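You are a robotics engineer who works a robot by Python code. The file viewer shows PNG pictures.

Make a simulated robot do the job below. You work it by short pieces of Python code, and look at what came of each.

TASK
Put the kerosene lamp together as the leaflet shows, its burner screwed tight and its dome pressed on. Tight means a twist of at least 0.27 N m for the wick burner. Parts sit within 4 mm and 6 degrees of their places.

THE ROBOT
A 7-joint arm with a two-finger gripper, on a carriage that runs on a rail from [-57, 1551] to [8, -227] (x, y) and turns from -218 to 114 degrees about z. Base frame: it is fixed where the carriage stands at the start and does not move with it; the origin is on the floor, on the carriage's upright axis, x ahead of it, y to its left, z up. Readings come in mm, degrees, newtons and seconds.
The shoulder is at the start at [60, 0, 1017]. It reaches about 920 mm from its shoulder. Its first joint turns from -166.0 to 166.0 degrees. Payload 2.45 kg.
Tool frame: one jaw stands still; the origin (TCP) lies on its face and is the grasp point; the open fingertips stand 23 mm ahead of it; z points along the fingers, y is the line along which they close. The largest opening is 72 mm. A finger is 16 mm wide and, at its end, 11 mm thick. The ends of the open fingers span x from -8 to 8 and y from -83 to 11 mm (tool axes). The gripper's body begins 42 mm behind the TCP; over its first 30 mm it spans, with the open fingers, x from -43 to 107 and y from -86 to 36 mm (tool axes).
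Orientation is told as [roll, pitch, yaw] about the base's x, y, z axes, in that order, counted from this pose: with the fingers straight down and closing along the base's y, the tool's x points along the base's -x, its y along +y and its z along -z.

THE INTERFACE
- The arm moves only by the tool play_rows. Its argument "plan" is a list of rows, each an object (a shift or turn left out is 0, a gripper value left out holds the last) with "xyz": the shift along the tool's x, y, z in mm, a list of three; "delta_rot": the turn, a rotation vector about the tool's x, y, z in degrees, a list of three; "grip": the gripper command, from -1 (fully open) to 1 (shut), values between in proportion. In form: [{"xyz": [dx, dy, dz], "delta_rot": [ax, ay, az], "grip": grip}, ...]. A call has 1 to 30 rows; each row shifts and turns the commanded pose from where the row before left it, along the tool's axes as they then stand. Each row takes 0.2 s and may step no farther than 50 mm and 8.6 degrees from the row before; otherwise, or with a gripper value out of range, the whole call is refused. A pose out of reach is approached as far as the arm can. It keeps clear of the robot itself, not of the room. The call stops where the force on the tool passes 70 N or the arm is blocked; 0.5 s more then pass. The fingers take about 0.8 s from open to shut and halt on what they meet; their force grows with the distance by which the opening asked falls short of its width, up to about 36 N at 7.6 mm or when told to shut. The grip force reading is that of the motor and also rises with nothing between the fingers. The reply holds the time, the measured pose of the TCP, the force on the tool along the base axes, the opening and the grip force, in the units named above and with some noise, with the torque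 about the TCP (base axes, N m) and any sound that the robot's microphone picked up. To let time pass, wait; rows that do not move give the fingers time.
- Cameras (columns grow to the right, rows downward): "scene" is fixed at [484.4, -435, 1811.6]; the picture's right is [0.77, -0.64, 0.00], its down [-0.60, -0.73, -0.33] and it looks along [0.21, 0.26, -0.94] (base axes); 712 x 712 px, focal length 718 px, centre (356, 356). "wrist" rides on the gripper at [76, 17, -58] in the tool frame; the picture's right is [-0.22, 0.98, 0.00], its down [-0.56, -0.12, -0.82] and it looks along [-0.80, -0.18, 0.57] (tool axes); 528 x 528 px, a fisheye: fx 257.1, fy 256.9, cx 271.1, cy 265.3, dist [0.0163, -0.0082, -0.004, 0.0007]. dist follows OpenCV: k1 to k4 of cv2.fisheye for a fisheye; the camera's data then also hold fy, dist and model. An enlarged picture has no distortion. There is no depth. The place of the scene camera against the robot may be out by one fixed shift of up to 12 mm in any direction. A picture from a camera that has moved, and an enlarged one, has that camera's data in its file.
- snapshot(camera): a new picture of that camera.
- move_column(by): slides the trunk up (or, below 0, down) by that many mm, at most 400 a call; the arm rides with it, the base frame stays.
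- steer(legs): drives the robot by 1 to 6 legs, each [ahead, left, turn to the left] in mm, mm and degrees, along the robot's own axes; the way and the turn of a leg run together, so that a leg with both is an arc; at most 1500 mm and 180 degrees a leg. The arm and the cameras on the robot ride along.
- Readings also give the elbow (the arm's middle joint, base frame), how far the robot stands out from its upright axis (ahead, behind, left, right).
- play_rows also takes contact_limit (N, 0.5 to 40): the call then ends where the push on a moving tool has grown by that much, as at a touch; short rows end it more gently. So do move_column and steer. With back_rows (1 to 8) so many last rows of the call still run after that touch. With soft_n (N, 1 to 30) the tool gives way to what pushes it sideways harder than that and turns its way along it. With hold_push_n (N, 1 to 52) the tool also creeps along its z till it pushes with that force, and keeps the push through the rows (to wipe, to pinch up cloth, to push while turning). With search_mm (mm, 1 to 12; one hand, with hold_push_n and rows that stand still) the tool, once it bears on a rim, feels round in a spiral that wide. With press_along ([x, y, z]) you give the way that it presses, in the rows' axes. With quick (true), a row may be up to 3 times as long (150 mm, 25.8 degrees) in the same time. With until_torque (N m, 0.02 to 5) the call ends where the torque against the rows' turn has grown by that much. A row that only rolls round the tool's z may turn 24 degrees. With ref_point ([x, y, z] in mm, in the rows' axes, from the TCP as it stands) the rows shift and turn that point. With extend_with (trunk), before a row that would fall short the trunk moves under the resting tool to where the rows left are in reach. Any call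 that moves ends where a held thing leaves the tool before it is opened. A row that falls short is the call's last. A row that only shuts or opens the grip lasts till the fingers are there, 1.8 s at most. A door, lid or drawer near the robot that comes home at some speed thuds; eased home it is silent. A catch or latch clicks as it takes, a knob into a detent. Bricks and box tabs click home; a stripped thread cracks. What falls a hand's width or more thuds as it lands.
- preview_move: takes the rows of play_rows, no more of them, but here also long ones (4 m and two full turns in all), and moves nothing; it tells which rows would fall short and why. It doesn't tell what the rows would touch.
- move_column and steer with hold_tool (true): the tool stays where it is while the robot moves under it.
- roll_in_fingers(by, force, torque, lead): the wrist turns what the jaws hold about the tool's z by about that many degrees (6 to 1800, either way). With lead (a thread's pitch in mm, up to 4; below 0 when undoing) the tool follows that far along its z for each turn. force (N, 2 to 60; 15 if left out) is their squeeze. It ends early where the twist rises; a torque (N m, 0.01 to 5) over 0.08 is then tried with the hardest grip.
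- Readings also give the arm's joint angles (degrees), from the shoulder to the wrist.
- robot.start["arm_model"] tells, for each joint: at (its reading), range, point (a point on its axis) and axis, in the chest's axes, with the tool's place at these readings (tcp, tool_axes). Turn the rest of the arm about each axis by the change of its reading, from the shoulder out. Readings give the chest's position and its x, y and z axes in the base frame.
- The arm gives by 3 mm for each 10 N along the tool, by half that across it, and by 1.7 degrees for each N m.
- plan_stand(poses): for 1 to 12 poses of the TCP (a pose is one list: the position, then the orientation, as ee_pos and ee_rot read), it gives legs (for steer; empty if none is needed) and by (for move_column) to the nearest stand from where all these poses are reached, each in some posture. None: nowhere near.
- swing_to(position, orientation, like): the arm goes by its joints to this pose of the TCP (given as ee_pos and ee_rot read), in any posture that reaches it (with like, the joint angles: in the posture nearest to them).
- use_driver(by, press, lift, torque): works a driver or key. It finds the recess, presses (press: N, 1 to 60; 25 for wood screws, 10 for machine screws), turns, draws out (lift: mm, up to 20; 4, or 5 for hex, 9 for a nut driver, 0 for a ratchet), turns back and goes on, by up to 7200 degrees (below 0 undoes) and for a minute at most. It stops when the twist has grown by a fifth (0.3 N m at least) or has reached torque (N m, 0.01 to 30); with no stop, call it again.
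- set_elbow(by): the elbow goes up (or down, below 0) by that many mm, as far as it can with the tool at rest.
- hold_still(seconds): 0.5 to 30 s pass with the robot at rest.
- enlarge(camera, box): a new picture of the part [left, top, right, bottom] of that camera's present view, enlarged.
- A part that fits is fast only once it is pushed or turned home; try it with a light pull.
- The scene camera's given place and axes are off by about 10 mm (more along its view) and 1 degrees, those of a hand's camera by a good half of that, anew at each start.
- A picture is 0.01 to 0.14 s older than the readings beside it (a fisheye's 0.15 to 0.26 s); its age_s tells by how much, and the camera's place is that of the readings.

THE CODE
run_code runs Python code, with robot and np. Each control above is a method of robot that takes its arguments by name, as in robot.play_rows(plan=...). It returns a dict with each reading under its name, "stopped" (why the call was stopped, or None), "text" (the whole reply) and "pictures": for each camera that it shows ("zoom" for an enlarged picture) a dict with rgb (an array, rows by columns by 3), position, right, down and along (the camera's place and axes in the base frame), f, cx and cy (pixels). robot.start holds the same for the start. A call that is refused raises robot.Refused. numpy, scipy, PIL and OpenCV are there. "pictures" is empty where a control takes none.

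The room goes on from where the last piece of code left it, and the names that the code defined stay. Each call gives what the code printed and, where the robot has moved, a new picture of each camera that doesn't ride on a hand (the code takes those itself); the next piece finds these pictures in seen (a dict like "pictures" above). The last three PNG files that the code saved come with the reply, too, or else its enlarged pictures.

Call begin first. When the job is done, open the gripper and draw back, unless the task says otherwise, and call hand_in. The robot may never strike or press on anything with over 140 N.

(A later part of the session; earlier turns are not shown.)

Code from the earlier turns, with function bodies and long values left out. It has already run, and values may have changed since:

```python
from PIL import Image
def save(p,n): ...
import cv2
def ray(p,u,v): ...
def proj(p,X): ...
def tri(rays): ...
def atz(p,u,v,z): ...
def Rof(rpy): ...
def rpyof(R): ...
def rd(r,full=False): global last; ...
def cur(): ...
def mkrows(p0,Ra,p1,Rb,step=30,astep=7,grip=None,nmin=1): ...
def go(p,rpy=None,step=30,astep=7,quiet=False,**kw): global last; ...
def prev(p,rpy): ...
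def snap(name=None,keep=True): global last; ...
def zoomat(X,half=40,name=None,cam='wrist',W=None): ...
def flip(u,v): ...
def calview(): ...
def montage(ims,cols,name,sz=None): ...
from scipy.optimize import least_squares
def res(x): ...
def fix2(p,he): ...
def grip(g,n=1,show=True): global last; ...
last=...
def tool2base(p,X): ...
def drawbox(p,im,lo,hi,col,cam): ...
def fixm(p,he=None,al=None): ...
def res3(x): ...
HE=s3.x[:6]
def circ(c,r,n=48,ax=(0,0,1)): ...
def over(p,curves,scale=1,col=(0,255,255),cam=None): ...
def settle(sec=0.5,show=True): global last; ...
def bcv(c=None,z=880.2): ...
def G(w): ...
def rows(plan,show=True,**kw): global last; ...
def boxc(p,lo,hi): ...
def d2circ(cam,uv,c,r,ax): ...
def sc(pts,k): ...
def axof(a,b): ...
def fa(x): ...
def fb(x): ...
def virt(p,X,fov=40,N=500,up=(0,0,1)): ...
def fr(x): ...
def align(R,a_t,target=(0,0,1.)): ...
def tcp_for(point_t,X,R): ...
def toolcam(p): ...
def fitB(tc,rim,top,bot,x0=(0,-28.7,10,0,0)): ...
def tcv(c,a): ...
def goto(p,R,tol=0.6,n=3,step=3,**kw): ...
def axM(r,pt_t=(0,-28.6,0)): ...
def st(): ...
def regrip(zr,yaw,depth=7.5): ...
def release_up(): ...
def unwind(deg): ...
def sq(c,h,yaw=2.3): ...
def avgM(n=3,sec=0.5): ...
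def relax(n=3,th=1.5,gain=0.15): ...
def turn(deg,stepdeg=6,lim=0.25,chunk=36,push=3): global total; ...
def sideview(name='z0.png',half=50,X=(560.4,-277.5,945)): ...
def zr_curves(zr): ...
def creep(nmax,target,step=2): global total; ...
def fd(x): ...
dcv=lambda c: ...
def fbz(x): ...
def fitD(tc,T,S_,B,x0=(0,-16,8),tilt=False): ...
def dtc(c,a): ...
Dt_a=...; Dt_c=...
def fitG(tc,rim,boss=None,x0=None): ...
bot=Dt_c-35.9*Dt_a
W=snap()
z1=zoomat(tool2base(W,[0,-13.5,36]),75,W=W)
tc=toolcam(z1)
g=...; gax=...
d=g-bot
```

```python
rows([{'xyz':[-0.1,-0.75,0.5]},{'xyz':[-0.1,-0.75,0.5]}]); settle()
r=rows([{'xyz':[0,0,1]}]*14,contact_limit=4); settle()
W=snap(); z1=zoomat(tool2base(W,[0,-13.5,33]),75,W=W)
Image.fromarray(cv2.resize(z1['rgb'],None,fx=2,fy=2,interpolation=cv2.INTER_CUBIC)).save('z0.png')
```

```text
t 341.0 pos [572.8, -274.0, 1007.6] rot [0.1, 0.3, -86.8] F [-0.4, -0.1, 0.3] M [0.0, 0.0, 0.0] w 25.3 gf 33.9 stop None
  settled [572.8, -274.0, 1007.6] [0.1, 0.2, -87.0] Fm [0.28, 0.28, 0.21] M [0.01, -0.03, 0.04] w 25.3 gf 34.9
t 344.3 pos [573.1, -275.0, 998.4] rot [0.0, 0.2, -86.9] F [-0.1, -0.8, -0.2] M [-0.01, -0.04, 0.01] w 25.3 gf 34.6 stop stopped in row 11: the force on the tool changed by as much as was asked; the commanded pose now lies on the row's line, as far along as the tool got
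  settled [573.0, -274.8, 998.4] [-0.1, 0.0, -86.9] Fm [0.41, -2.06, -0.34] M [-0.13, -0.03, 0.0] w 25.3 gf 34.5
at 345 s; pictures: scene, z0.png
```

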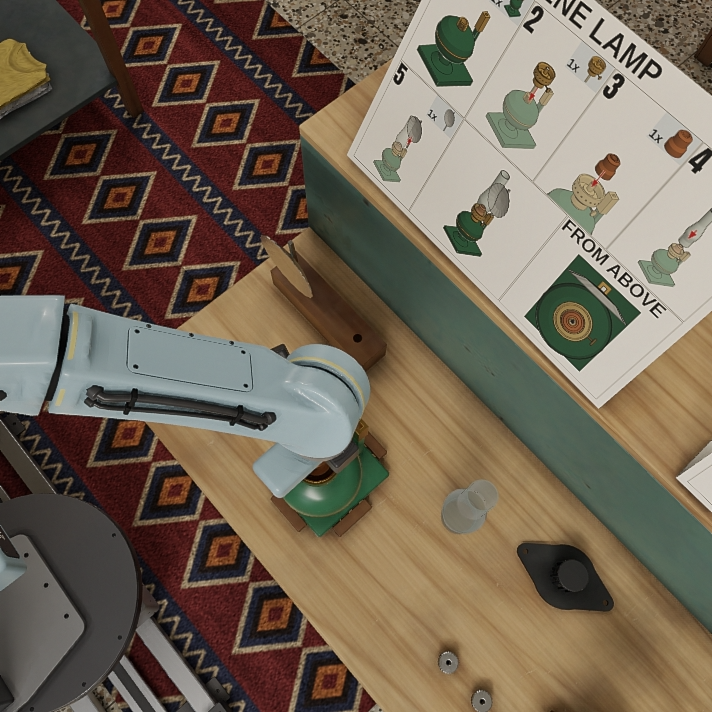

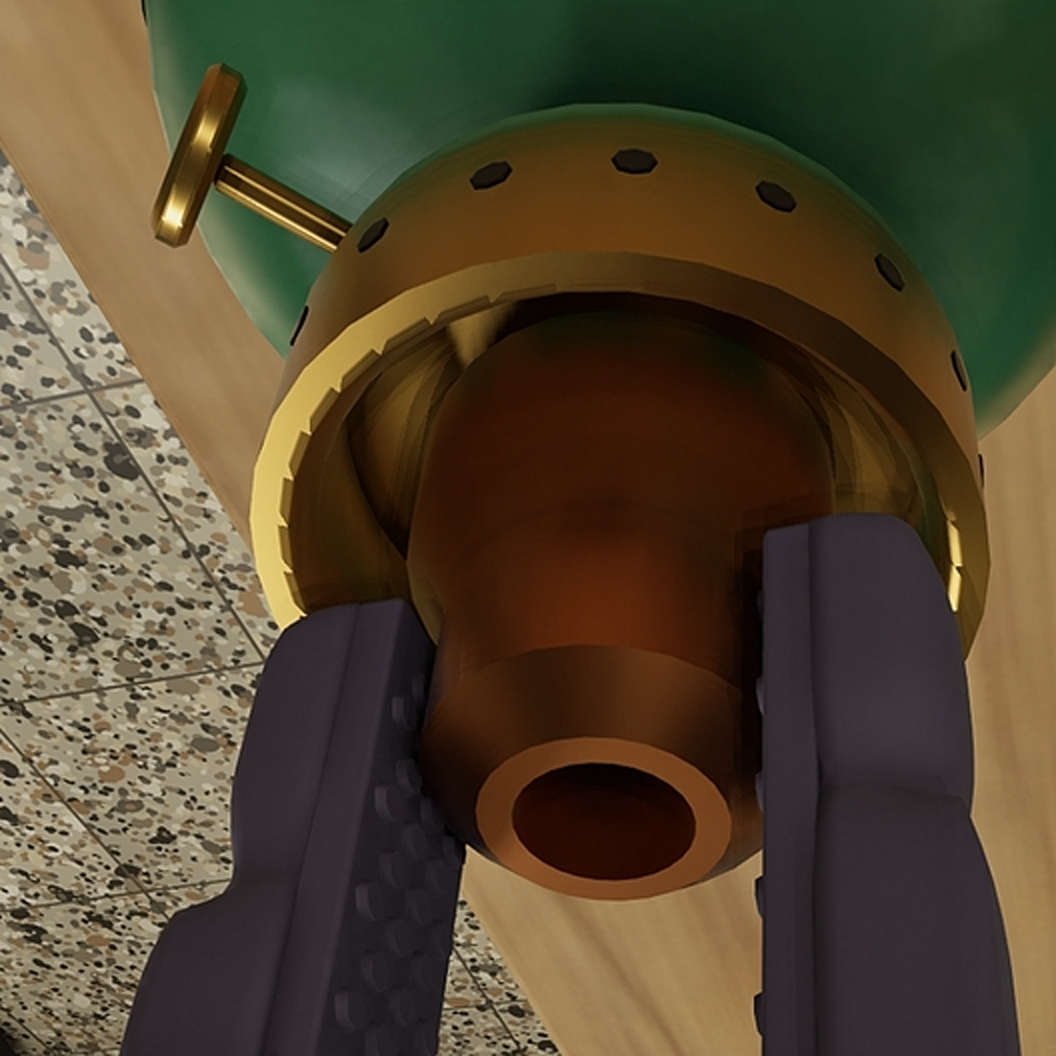

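```python
rows([{'xyz':[-0.4,0,0]}],show=False)
def snd(r): return [l for l in r['text'].split('\n') if any(w in l for w in('sound','heard','click','snap','thud','crack'))]
for f in (10,20,30):
    r=rows([{}]*12,hold_push_n=f); print(r.get('mean force'),snd(r))
W=snap(); z2=zoomat(tool2base(W,[0,-13.5,33]),75,W=W)
Image.fromarray(cv2.resize(z2['rgb'],None,fx=2,fy=2,interpolation=cv2.INTER_CUBIC)).save('z0.png'); print(r['text'])
```

```text
t 347.8 pos [572.4, -274.3, 993.6] rot [-0.2, 0.1, -86.9] F [-0.9, -1.5, 12.1] M [-0.02, 0.21, -0.01] w 25.3 gf 35.1 stop None
[0.34, -2.02, 8.57] ['heard: snap']
t 350.4 pos [572.4, -274.3, 993.5] rot [-0.2, -0.1, -86.9] F [-1.4, -1.4, 19.0] M [-0.05, 0.25, 0.05] w 25.3 gf 34.3 stop None
[-0.3, -1.43, 18.64] []
t 353.0 pos [572.4, -273.6, 989.1] rot [-0.1, -0.1, -86.9] F [0.0, 0.1, 28.9] M [-0.02, 0.29, 0.06] w 25.3 gf 34.4 stop None
[0.86, -0.08, 27.05] []
clock: 353.0
ee_pos: [572.4, -273.6, 989.1]
ee_rot: [-0.1, -0.1, -86.9]
ft_force: [0.0, 0.1, 28.9]
mean force: [0.86, -0.08, 27.05]
moment: [-0.02, 0.29, 0.06]
grip_width: 25.3
gripper_force: 34.4
joint angles: [14.3, 41.1, -23.1, 82.4, -2.2, 70.5, 26.4]
elbow: [343.3, -87.9, 1300.9]
joints allow a turn about the tool's z of: [230.0, -230.0]
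trunk travel left (down, up): [-500.0, 90.0]
robot x, y, heading: [-1.9, -1.4, 0.1]
stands out: [636.0, 228.0, 1766.0, 442.0]
chest position: [-1.3, 0.7, 1018.4]
chest axes: [[1.0, 0.0, 0.0014], [0.0, 1.0, -0.0007], [-0.0014, 0.0007, 1.0]]
at 353 s; pictures: scene, z0.png
```

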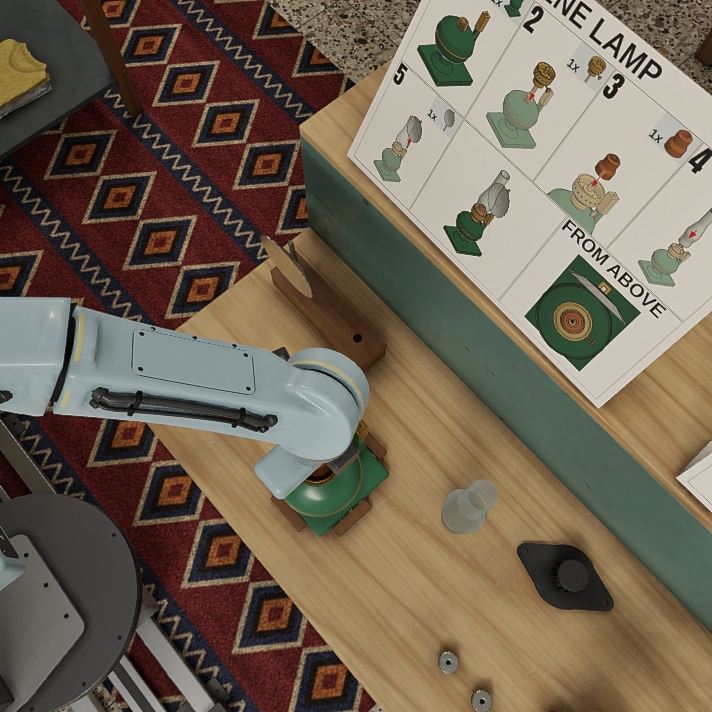

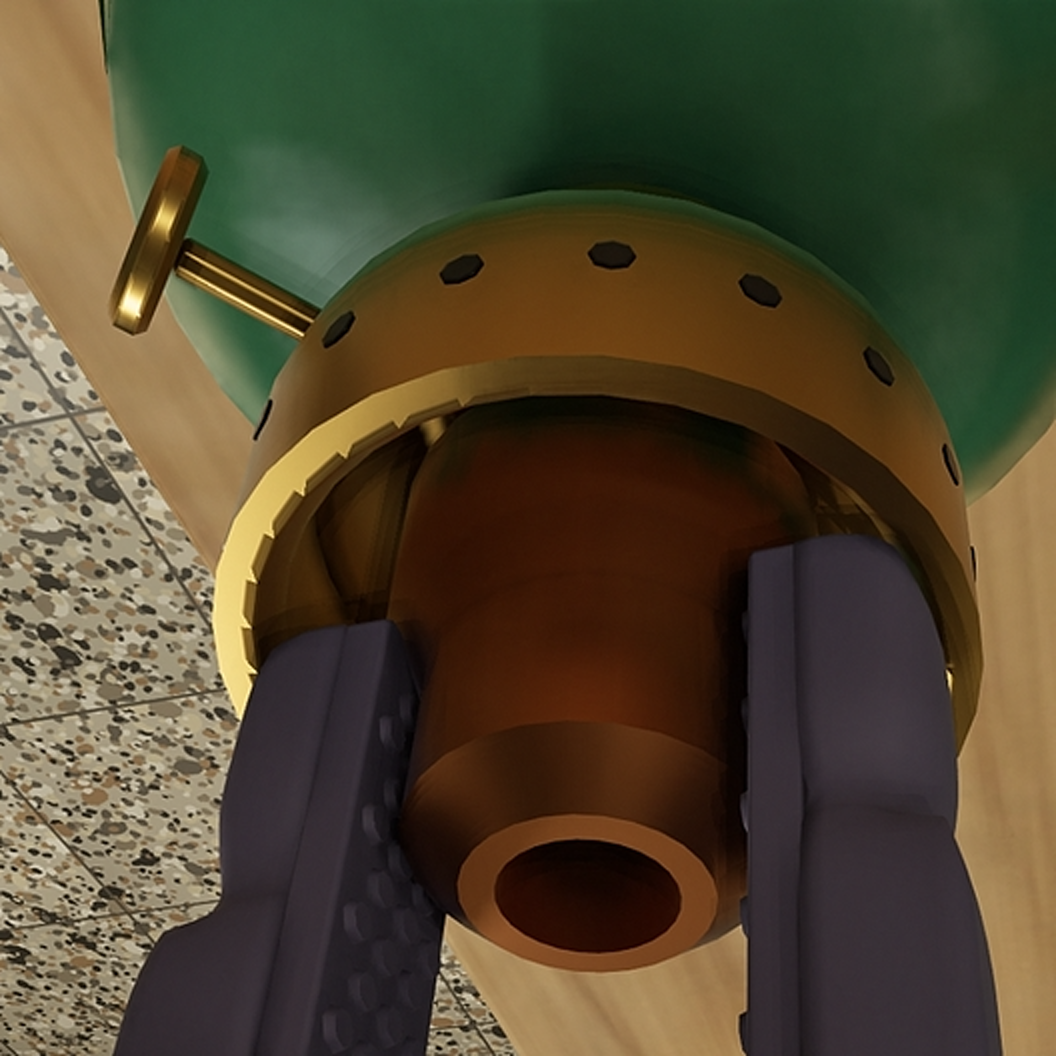

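```python
r=rows([{}]*10,hold_push_n=1); settle()
for i in range(6):
    r=rows([{'xyz':[0,0,-0.5]}],show=False); settle(); print(snd(r))
    if last['mean force'][2]<-2.5: break
rows([{'xyz':[0,0,0.7]}],show=False)
rows([{'grip':G(31)}]); rows([{'xyz':[0,1,-3]},{'xyz':[0,1,-3]}]); rows([{'grip':G(40)}]); rows([{'xyz':[0,1,-8]}]*5); settle()
W=snap('w.png'); z3=zoomat([560,-277,972],70,W=W)
Image.fromarray(cv2.resize(z3['rgb'],None,fx=2,fy=2,interpolation=cv2.INTER_CUBIC)).save('z0.png')
```

```text
t 355.2 pos [572.5, -273.7, 989.3] rot [-0.2, -0.1, -86.9] F [-1.5, -2.6, 2.9] M [-0.16, 0.06, 0.03] w 25.3 gf 34.2 stop None
  settled [572.5, -273.7, 989.3] [-0.2, -0.1, -86.9] Fm [-2.13, -1.93, 2.56] M [-0.17, 0.0, 0.05] w 25.3 gf 34.1
  settled [572.4, -273.7, 989.3] [0.0, -0.1, -86.9] Fm [1.69, -2.15, -0.27] M [-0.15, 0.0, 0.05] w 25.3 gf 34.6
[]
  settled [572.4, -273.7, 989.3] [0.0, -0.1, -86.9] Fm [1.5, -1.96, -0.24] M [-0.14, -0.05, 0.01] w 25.3 gf 34.8
[]
  settled [572.4, -273.7, 989.3] [0.0, -0.1, -86.9] Fm [1.79, -1.71, 0.11] M [-0.11, -0.03, 0.05] w 25.3 gf 33.7
[]
  settled [572.4, -273.8, 989.3] [-0.1, 0.0, -86.9] Fm [-0.8, -0.31, -2.45] M [-0.14, -0.02, 0.02] w 25.3 gf 33.9
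[]
  settled [572.5, -273.8, 989.3] [-0.1, 0.0, -86.9] Fm [-2.31, -1.12, -5.34] M [-0.14, -0.07, 0.06] w 25.3 gf 34.6
[]
t 361.0 pos [574.4, -274.9, 990.3] rot [0.1, -0.3, -86.8] F [1.1, -2.8, -0.2] M [-0.09, 0.03, 0.05] w 29.3 gf 0.0 stop None
t 361.8 pos [573.6, -274.1, 997.3] rot [0.0, -0.2, -86.9] F [-0.7, -0.2, -0.3] M [0.01, 0.03, 0.02] w 30.7 gf 0.0 stop None
t 362.3 pos [573.6, -274.2, 997.3] rot [0.0, -0.2, -86.9] F [-0.6, 0.8, 0.2] M [0.02, 0.0, 0.01] w 39.4 gf 0.6 stop None
t 363.7 pos [579.0, -274.7, 1036.3] rot [0.0, -0.2, -86.9] F [0.1, 0.2, -0.4] M [0.01, -0.05, -0.02] w 39.4 gf 0.2 stop None
  settled [579.0, -274.7, 1036.0] [0.0, -0.2, -86.9] Fm [0.44, -0.01, -0.17] M [-0.01, 0.02, -0.01] w 39.4 gf 0.0
at 364 s; pictures: scene, w.png, z0.png
```

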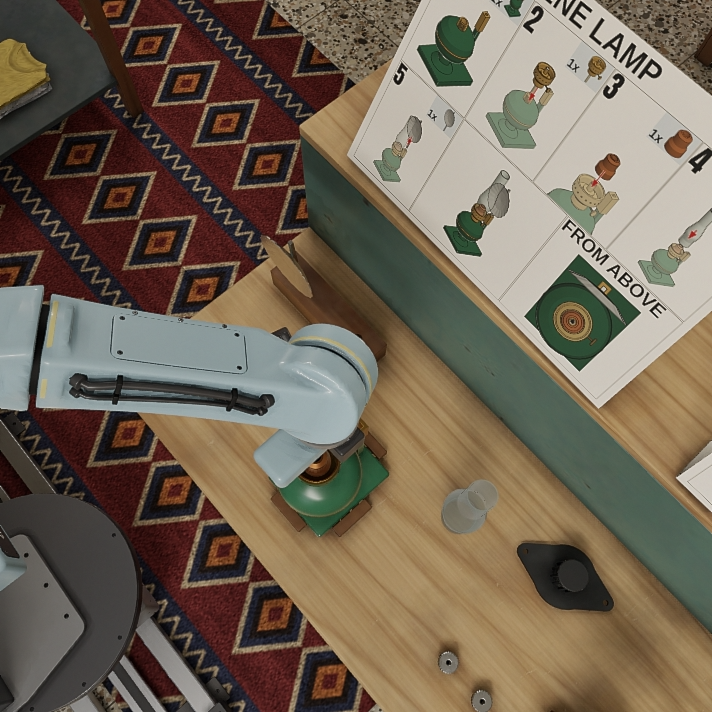

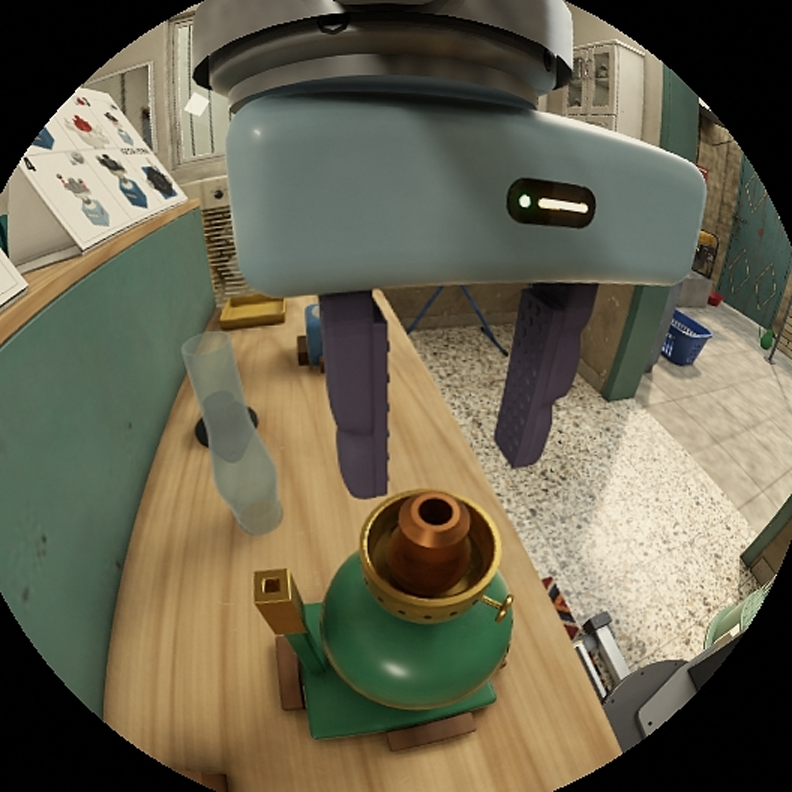

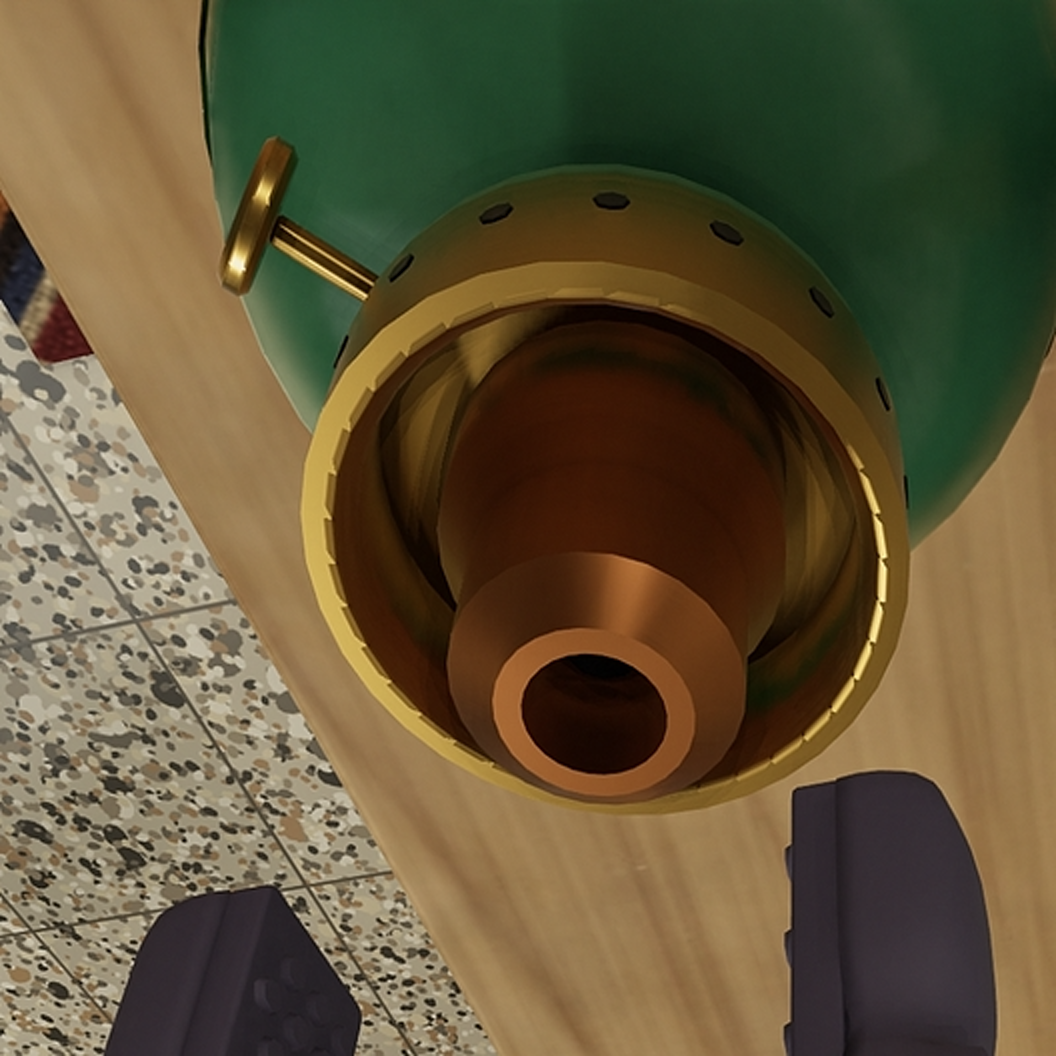

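```python
tc=toolcam(z3)
rim=sc([(301,505),(330,640),(400,725),(500,783),(640,814),(760,790),(860,710),(908,590),(895,470),(830,365),(720,290),(580,261),(450,285),(340,380)],2)
T=sc([(493,700),(594,628),(695,722),(596,796)],2);S_=sc([(447,665),(590,552),(747,690),(480,590),(700,597)],2)
p,R=cur();ax=R.T@[0,0,1.]
def f(x): return np.r_[d2circ(tc,rim,x[:3],28.75,ax),d2circ(tc,T,x[:3]+x[3]*ax,8.95,ax),d2circ(tc,S_,x[:3]+(x[3]-4)*ax,13.47,ax)]
s_=least_squares(f,[0,-19,70,22]);print(s_.x,np.abs(s_.fun).max(),p+R@s_.x[:3])
C=np.array([678,-431,890.])
go([620,-290,1060],[0,-5,-70],step=20); settle()
W=snap(); zc1=zoomat(C,120,W=W); vc1=virt(zc1,C,50,900)
go([545,-400,1040],[0,-10,0],step=20); settle()
W=snap('w.png'); zc2=zoomat(C,120,W=W); vc2=virt(zc2,C,50,900)
save(vc1,'z0.png');save(vc2,'z1.png')
```

```text
[  0.21 -19.23  68.29  20.4 ] 2.8836270236080344 [ 559.8  -275.77  967.71]
t 365.3 pos [621.2, -288.6, 1059.6] rot [0.2, -4.5, -70.0] F [0.2, -0.1, -0.6] M [0.01, 0.02, -0.01] w 39.4 gf 0.0 stop None
  settled [622.3, -288.2, 1059.7] [0.2, -4.5, -70.1] Fm [-0.45, 0.07, -0.13] M [-0.02, 0.01, 0.0] w 39.4 gf 0.0
t 368.4 pos [544.0, -400.9, 1041.5] rot [-0.2, -10.0, 0.2] F [-0.3, 0.8, -0.1] M [0.01, 0.01, 0.0] w 39.4 gf 0.1 stop None
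  settled [544.3, -401.4, 1041.1] [-0.2, -9.9, 0.1] Fm [0.05, 0.17, -0.27] M [0.0, -0.01, 0.04] w 39.4 gf 0.0
at 369 s; pictures: scene, w.png, z0.png, z1.png
```

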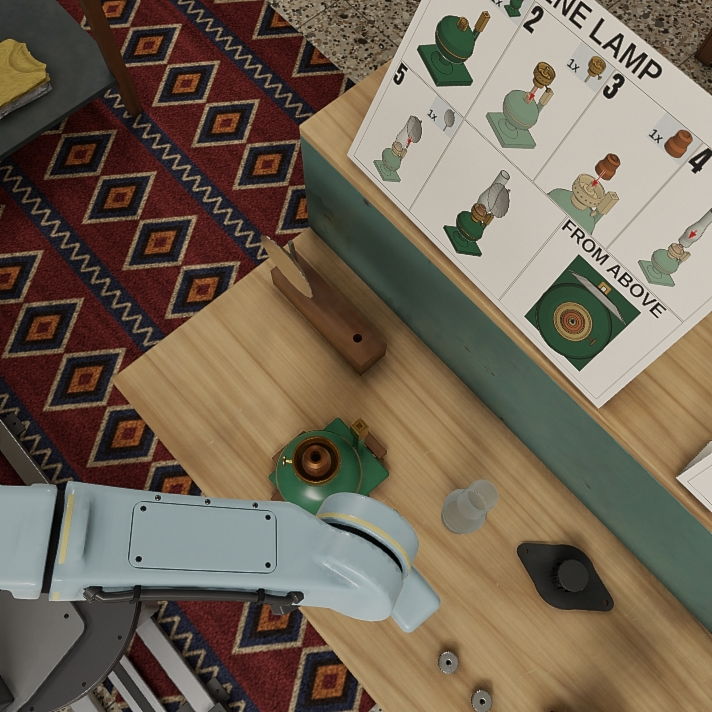

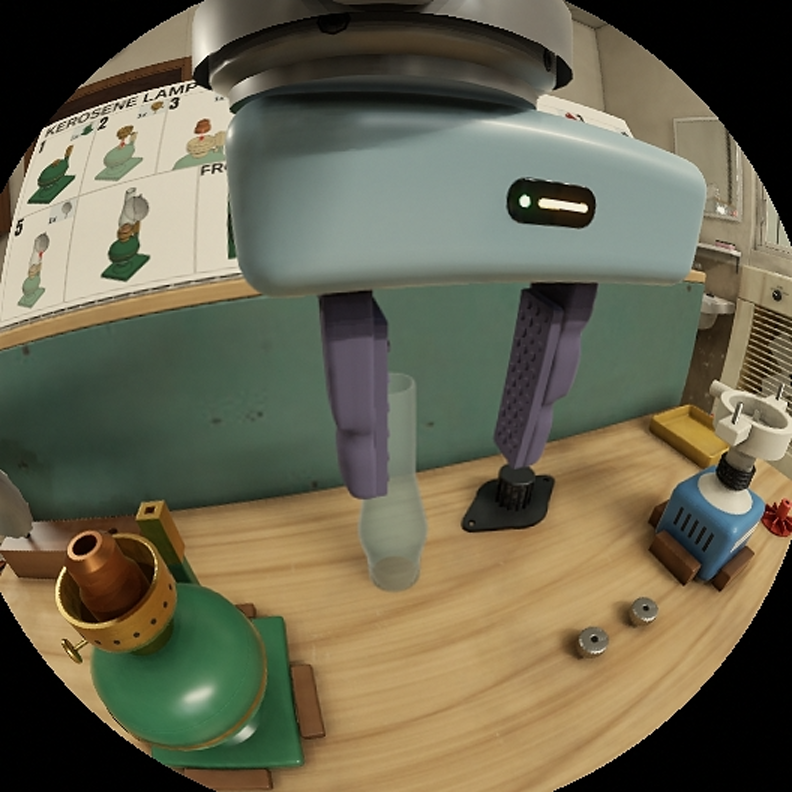

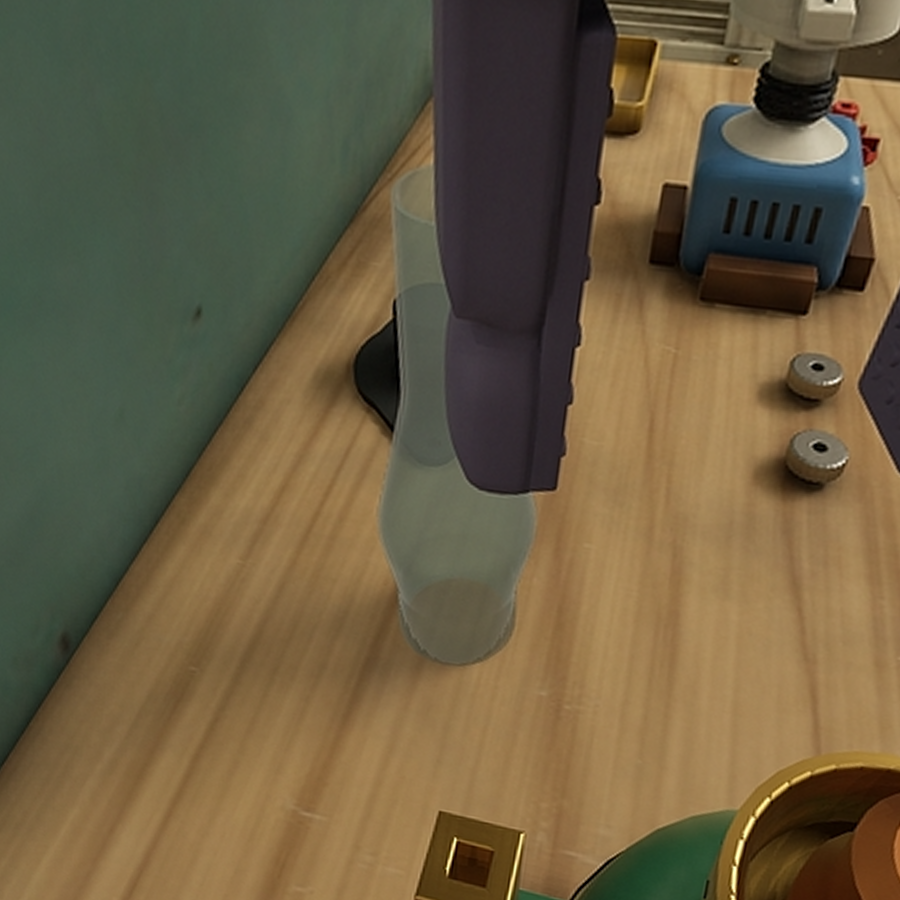

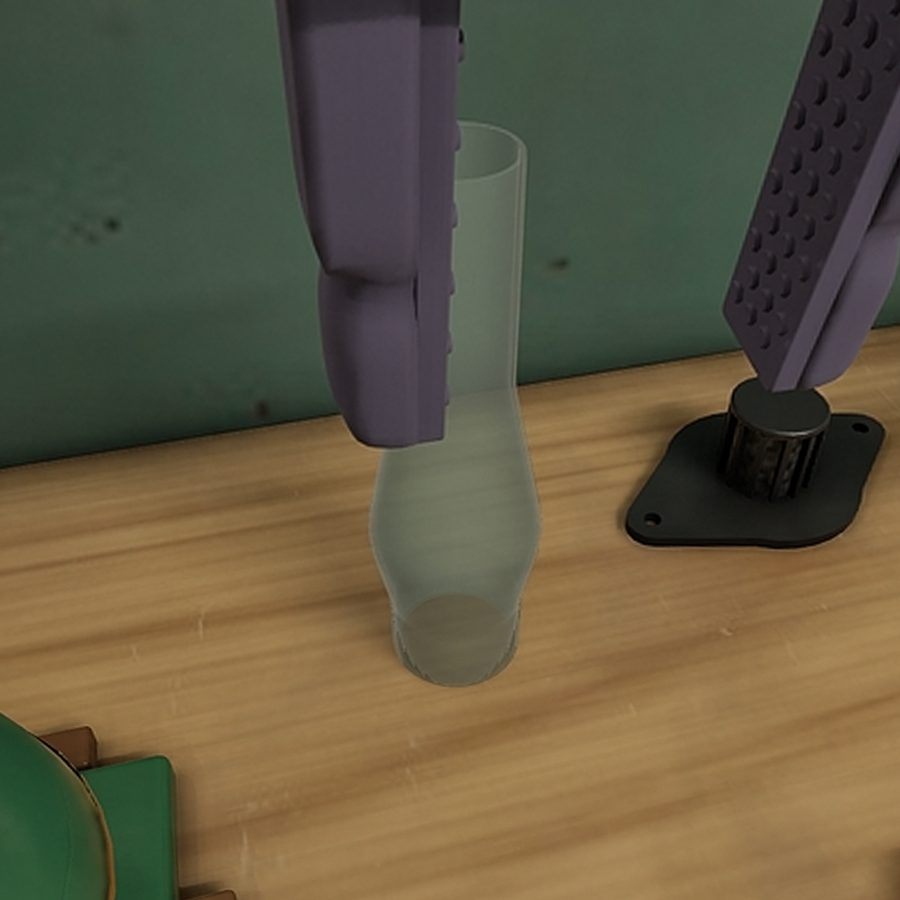

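```python
rows([{'grip':-1}],show=False)
go([575,-375,1040],[0,-10,0],step=20); settle()
W=snap(); zc1=zoomat(C+[0,0,10],110,W=W); vc1=virt(zc1,C+[0,0,10],50,900)
Rc=Rof([0,0,3])
go(tcp_for(np.array([0,-30,0]),[678,-432,1035],Rc),Rc,step=20); settle()
W=snap('w.png'); zc2=zoomat(C+[0,0,40],110,W=W); vc2=virt(zc2,C+[0,0,40],50,900)
save(vc1,'z0.png');save(vc2,'z1.png')
```

```text
t 370.7 pos [574.8, -374.8, 1039.6] rot [-0.2, -9.9, 0.1] F [-0.5, -0.7, 0.2] M [0.01, 0.02, 0.04] w 71.8 gf 0.1 stop None
  settled [575.0, -374.3, 1039.8] [-0.2, -9.9, 0.1] Fm [0.46, 0.01, 0.21] M [-0.04, 0.01, 0.05] w 71.8 gf 0.0
t 372.7 pos [650.2, -396.3, 1034.6] rot [0.3, -2.3, 2.4] F [-0.1, -0.2, -0.9] M [-0.03, 0.02, -0.03] w 71.8 gf 0.0 stop None
  settled [650.3, -396.3, 1034.8] [0.3, -2.3, 2.3] Fm [0.33, 0.15, -0.08] M [0.0, -0.01, -0.02] w 71.8 gf 0.1
at 373 s; pictures: scene, w.png, z0.png, z1.png
```

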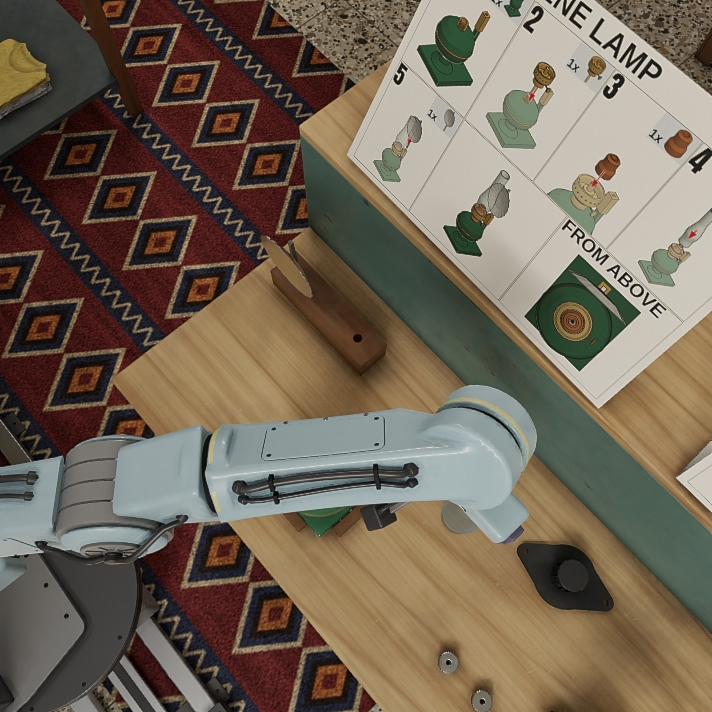

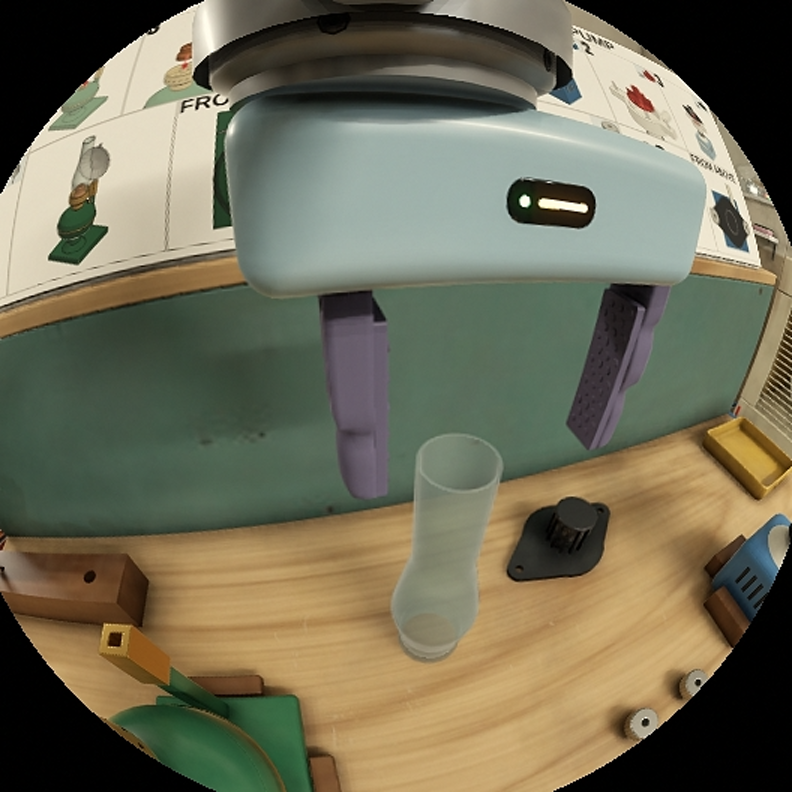

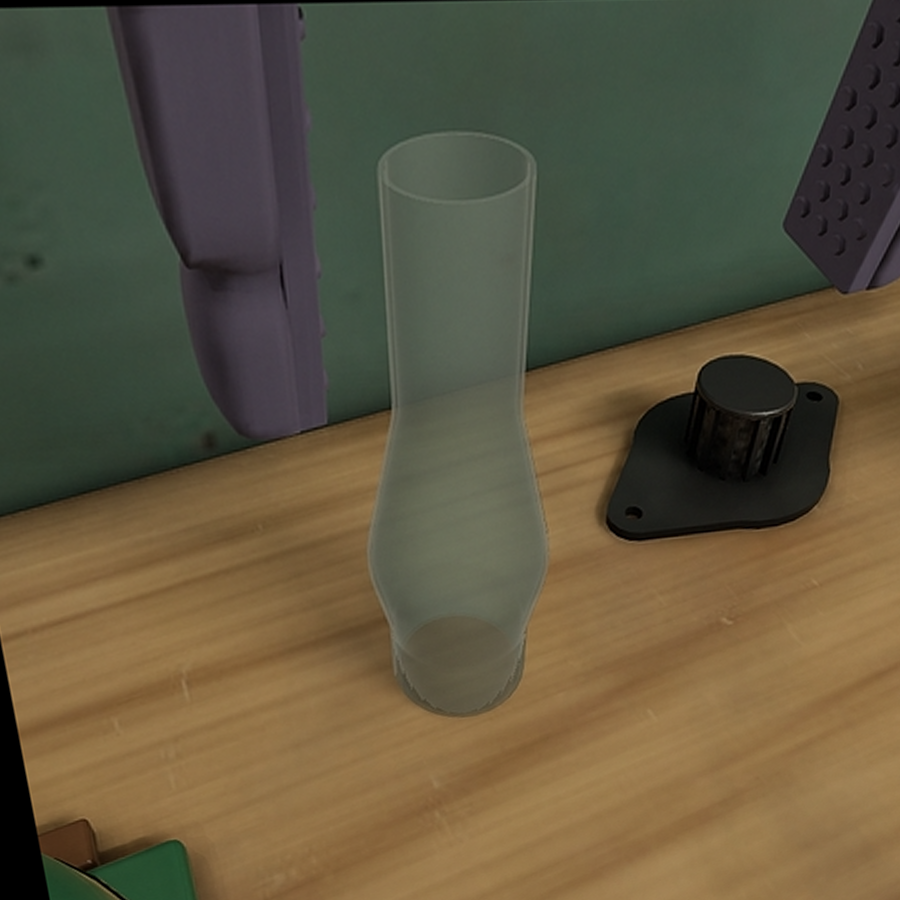

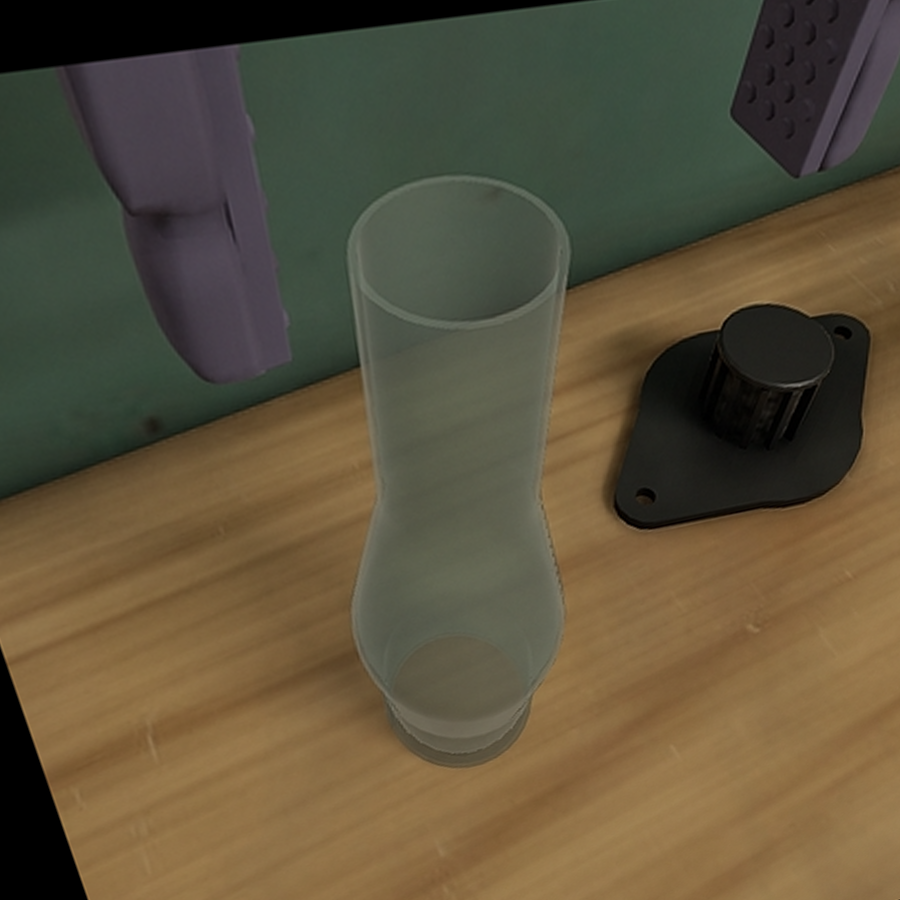

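```python
PC=[dict(top=[(378,165),(458,131),(537,166),(458,204),(400,192),(515,193)],bot=[(460,716),(420,706),(500,705),(395,675),(524,672)]),
dict(top=[(348,252),(460,175),(571,252),(460,330),(385,310),(535,309),(385,196),(535,196)],bot=[(460,767),(420,756),(500,755),(392,725),(527,724)])]
def fc(x):
    o=[]
    for v,P in zip((vc1,vc2),PC):
        o+=[d2circ(v,np.array(P['top'],float),[x[0],x[1],x[2]],x[3],(0,0,1)),d2circ(v,np.array(P['bot'],float),[x[0],x[1],x[4]],x[5],(0,0,1))]
    return np.concatenate(o)
s_=least_squares(fc,[678,-432,980,18,800,23]);print(s_.x,np.abs(s_.fun).max()); CH=s_.x
poses=[[676,-414,975,0,0,3],[676,-414,1150,0,0,3],[559,-259,1180,0,0,3],[559,-259,1120,0,0,3],[717,-29,965,0,0,-87],[717,-29,1080,0,0,-87],[631,-275,1130,0,0,-87]]
print(robot.plan_stand(poses=poses)['text'])
print(last['text'])
```

```text
[ 674.93 -431.83  988.89   17.91  802.28   23.75] 4.432533669594825
legs: None
by: None
clock: 373.2
ee_pos: [650.3, -396.3, 1034.8]
ee_rot: [0.3, -2.3, 2.3]
ft_force: [0.2, 0.1, 0.5]
mean force: [0.33, 0.15, -0.08]
moment: [0.0, -0.01, -0.02]
grip_width: 71.8
gripper_force: 0.1
joint angles: [33.3, 68.1, -9.2, 13.9, -30.0, 119.0, -77.9]
elbow: [380.4, -219.3, 1134.1]
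trunk travel left (down, up): [-500.0, 90.0]
robot x, y, heading: [-1.9, -1.4, 0.1]
stands out: [701.0, 228.0, 1766.0, 483.0]
chest position: [0.1, -0.3, 1018.1]
chest axes: [[1.0, 0.0, 0.0], [0.0, 1.0, 0.0], [0.0, 0.0, 1.0]]
at 373 s; pictures: scene
```

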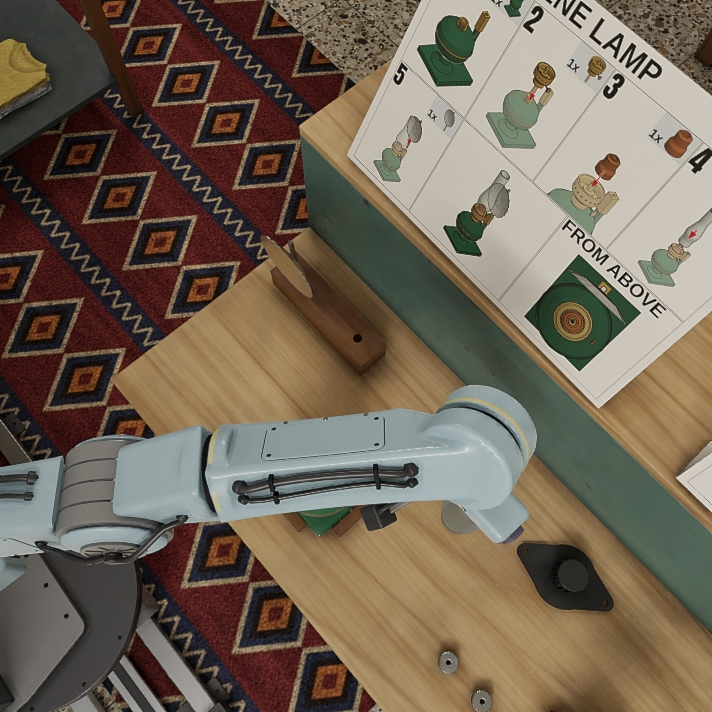

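```python
go([590,-360,1075],[0,0,3],step=15); go([480,-200,1130],[0,0,3],step=25); settle()
r=robot.steer(legs=[[8,-215,0]]); rd(r,True)
r=robot.move_column(by=60); rd(r); print(r['chest position'])
print(robot.plan_stand(poses=poses)['text'])
```

```text
t 374.9 pos [590.6, -361.3, 1075.1] rot [0.0, -0.1, 2.7] F [0.8, 0.9, -0.3] M [0.0, 0.03, 0.01] w 71.8 gf 0.1 stop None
t 377.2 pos [479.2, -197.9, 1128.5] rot [-0.1, 0.0, 3.2] F [1.2, -0.5, -0.8] M [-0.01, 0.04, 0.0] w 71.8 gf 0.1 stop None
  settled [479.0, -198.1, 1128.7] [0.0, 0.0, 3.3] Fm [0.17, 0.5, 0.02] M [0.0, 0.01, -0.01] w 71.8 gf 0.1
t 379.5 pos [487.9, -408.4, 1128.8] rot [0.0, 0.1, 3.6] F [-0.3, -0.1, 0.0] M [0.03, 0.01, 0.03] w 71.8 gf 0.1 stop None
clock: 379.5
ee_pos: [487.9, -408.4, 1128.8]
ee_rot: [0.0, 0.1, 3.6]
ft_force: [-0.3, -0.1, 0.0]
moment: [0.03, 0.01, 0.03]
grip_width: 71.8
gripper_force: 0.1
joint angles: [24.0, 16.0, -1.8, 96.1, -22.3, 80.2, -52.0]
elbow: [205.0, -273.8, 1398.0]
trunk travel left (down, up): [-501.0, 89.0]
robot x, y, heading: [6.9, -207.9, -0.0]
stands out: [544.0, 228.0, 1978.0, 285.0]
chest position: [8.4, -213.0, 1017.3]
chest axes: [[1.0, 0.0033, -0.0002], [-0.0033, 1.0, 0.0], [0.0002, 0.0, 1.0]]
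t 380.8 pos [487.5, -411.1, 1189.2] rot [0.0, 0.0, 3.4] F [-0.7, 0.4, 0.4] M [0.0, 0.01, 0.02] w 71.8 gf 0.1 stop None
[9.5, -213.7, 1077.9]
legs: [[0.0, 0.0, 15.0]]
by: 0.0
at 381 s; pictures: scene
```

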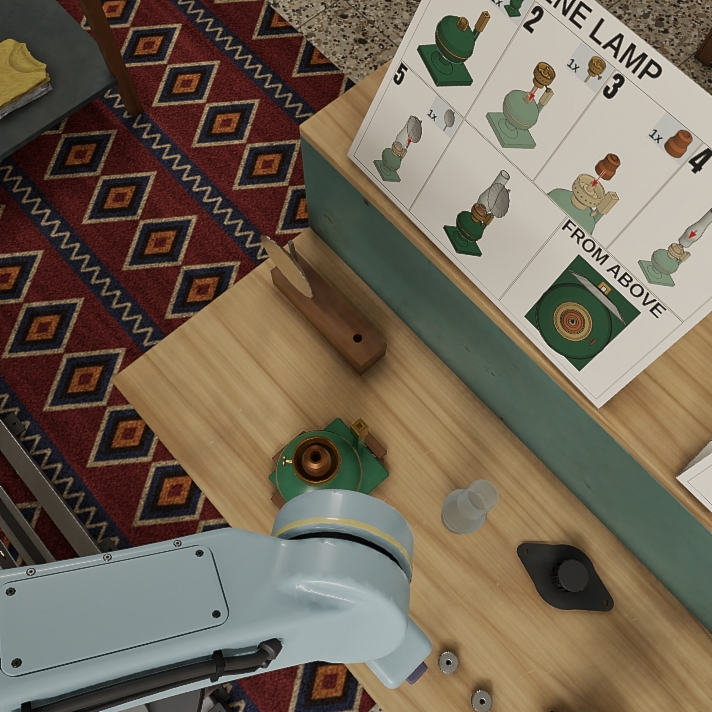

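```python
Ct=np.array([675,-431.8,988.5])
tgt=tcp_for(np.array([0,-28,0]),Ct+[0,0,42],Rc)
prev(tgt,Rc)
go(tgt+[-30,0,50],Rc,step=25); go(tgt,Rc,step=12); settle()
W=snap('w.png'); z1=zoomat(Ct-[0,0,10],60,W=W)
Image.fromarray(over(z1,[circ(Ct,17.9)],2,cam=fix2(z1,HE))).save('z0.png'); print(last['joint angles'])
```

```text
every row is in reach
t 382.9 pos [645.0, -405.4, 1077.2] rot [-0.1, 0.2, 3.0] F [-1.2, 0.3, -0.2] M [0.02, -0.03, -0.01] w 71.8 gf 0.0 stop None
t 384.3 pos [671.8, -401.2, 1033.6] rot [-0.1, 0.1, 3.0] F [0.7, -0.5, 0.8] M [-0.01, 0.01, 0.05] w 71.8 gf 0.0 stop None
  settled [671.6, -401.4, 1033.4] [-0.1, 0.1, 3.0] Fm [0.08, 0.37, -0.06] M [0.01, 0.0, -0.02] w 71.8 gf 0.1
[17.3, 47.5, -0.6, 68.8, -20.7, 75.3, -41.7]
at 385 s; pictures: scene, w.png, z0.png
```

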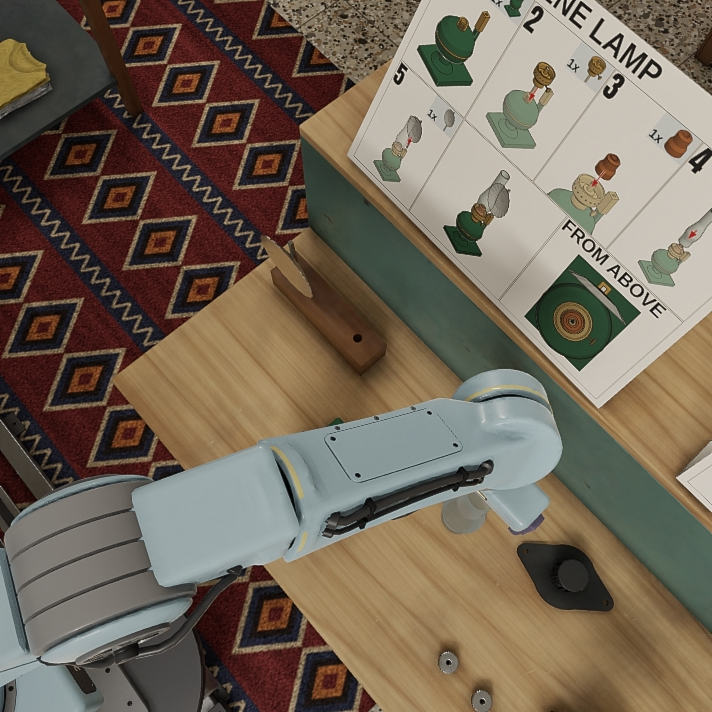

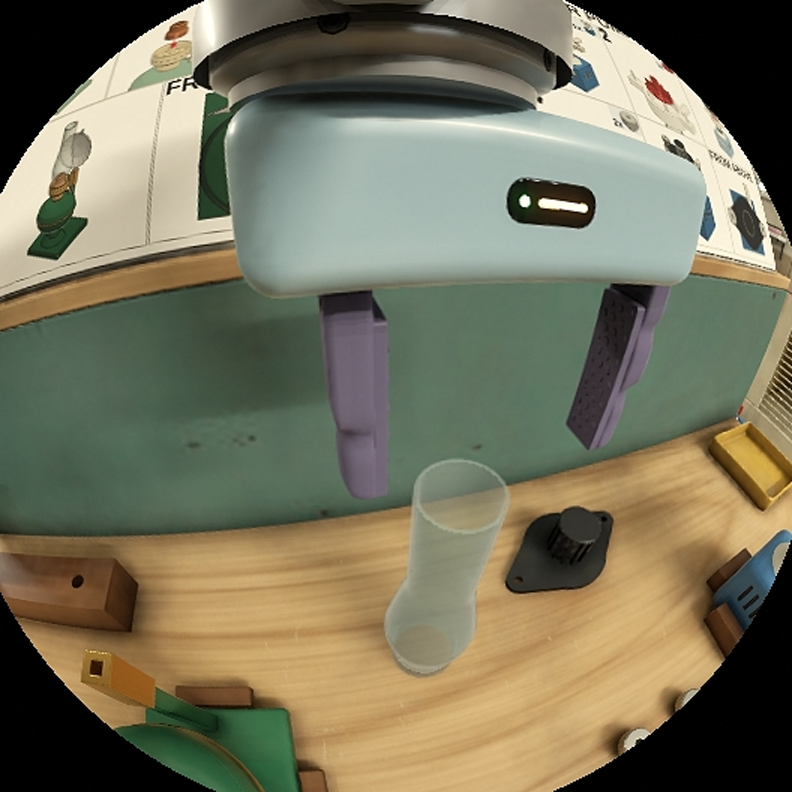

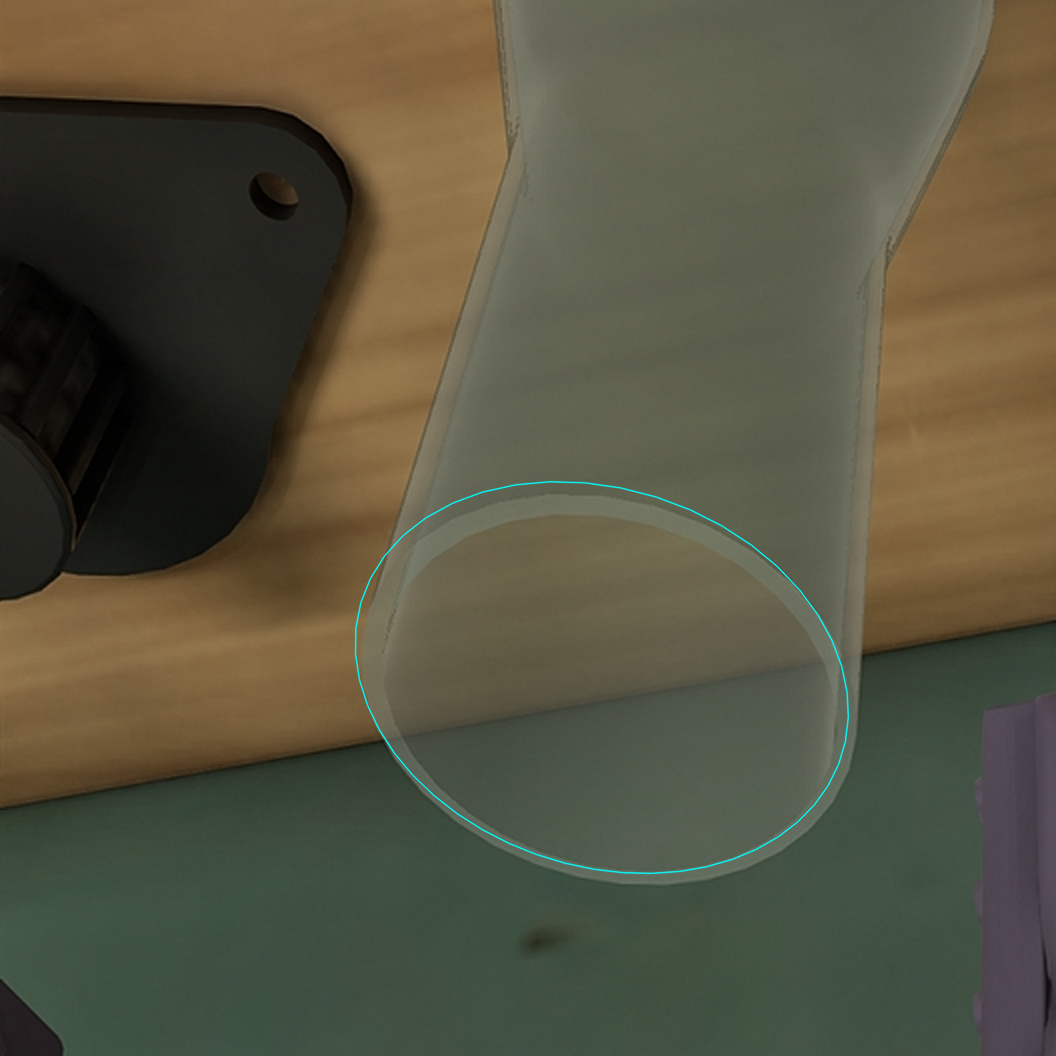

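```python
Ct=np.array([675.9,-431.3,988.5])
go(tcp_for(np.array([0,-25,0]),Ct+[0,0,25],Rc),Rc,step=6)
go(tcp_for(np.array([0,-24,0]),Ct+[0,0,-12],Rc),Rc,step=5,contact_limit=2); settle()
rows([{'grip':G(52)}]); settle()
W=snap('w.png'); z1=zoomat(Ct-[0,0,8],75,W=W)
Image.fromarray(over(z1,[circ(Ct,17.9)],2,cam=fix2(z1,HE))).save('z0.png'); p,R=cur(); print(R.T@(Ct-p))
```

```text
t 386.1 pos [673.3, -405.3, 1014.0] rot [0.4, -0.2, 3.0] F [0.3, 0.4, 0.1] M [-0.01, 0.0, -0.01] w 71.8 gf 0.1 stop None
t 388.2 pos [675.4, -410.0, 974.8] rot [0.0, -0.1, 3.0] F [0.1, 0.3, -0.7] M [-0.01, 0.0, 0.0] w 71.8 gf 0.1 stop None
  settled [675.4, -410.1, 974.9] [0.0, -0.1, 3.0] Fm [-0.16, 0.14, -0.13] M [0.0, 0.02, -0.03] w 71.8 gf 0.0
t 389.2 pos [675.4, -410.1, 974.9] rot [0.0, -0.1, 3.0] F [0.8, 0.5, -0.3] M [0.02, -0.02, 0.01] w 51.6 gf 0.1 stop None
  settled [675.4, -410.1, 974.9] [0.0, -0.1, 3.0] Fm [-0.11, -0.23, 0.18] M [0.02, -0.04, -0.01] w 51.6 gf 0.1
[  0.59 -21.2  -13.6 ]
at 390 s; pictures: scene, w.png, z0.png
```

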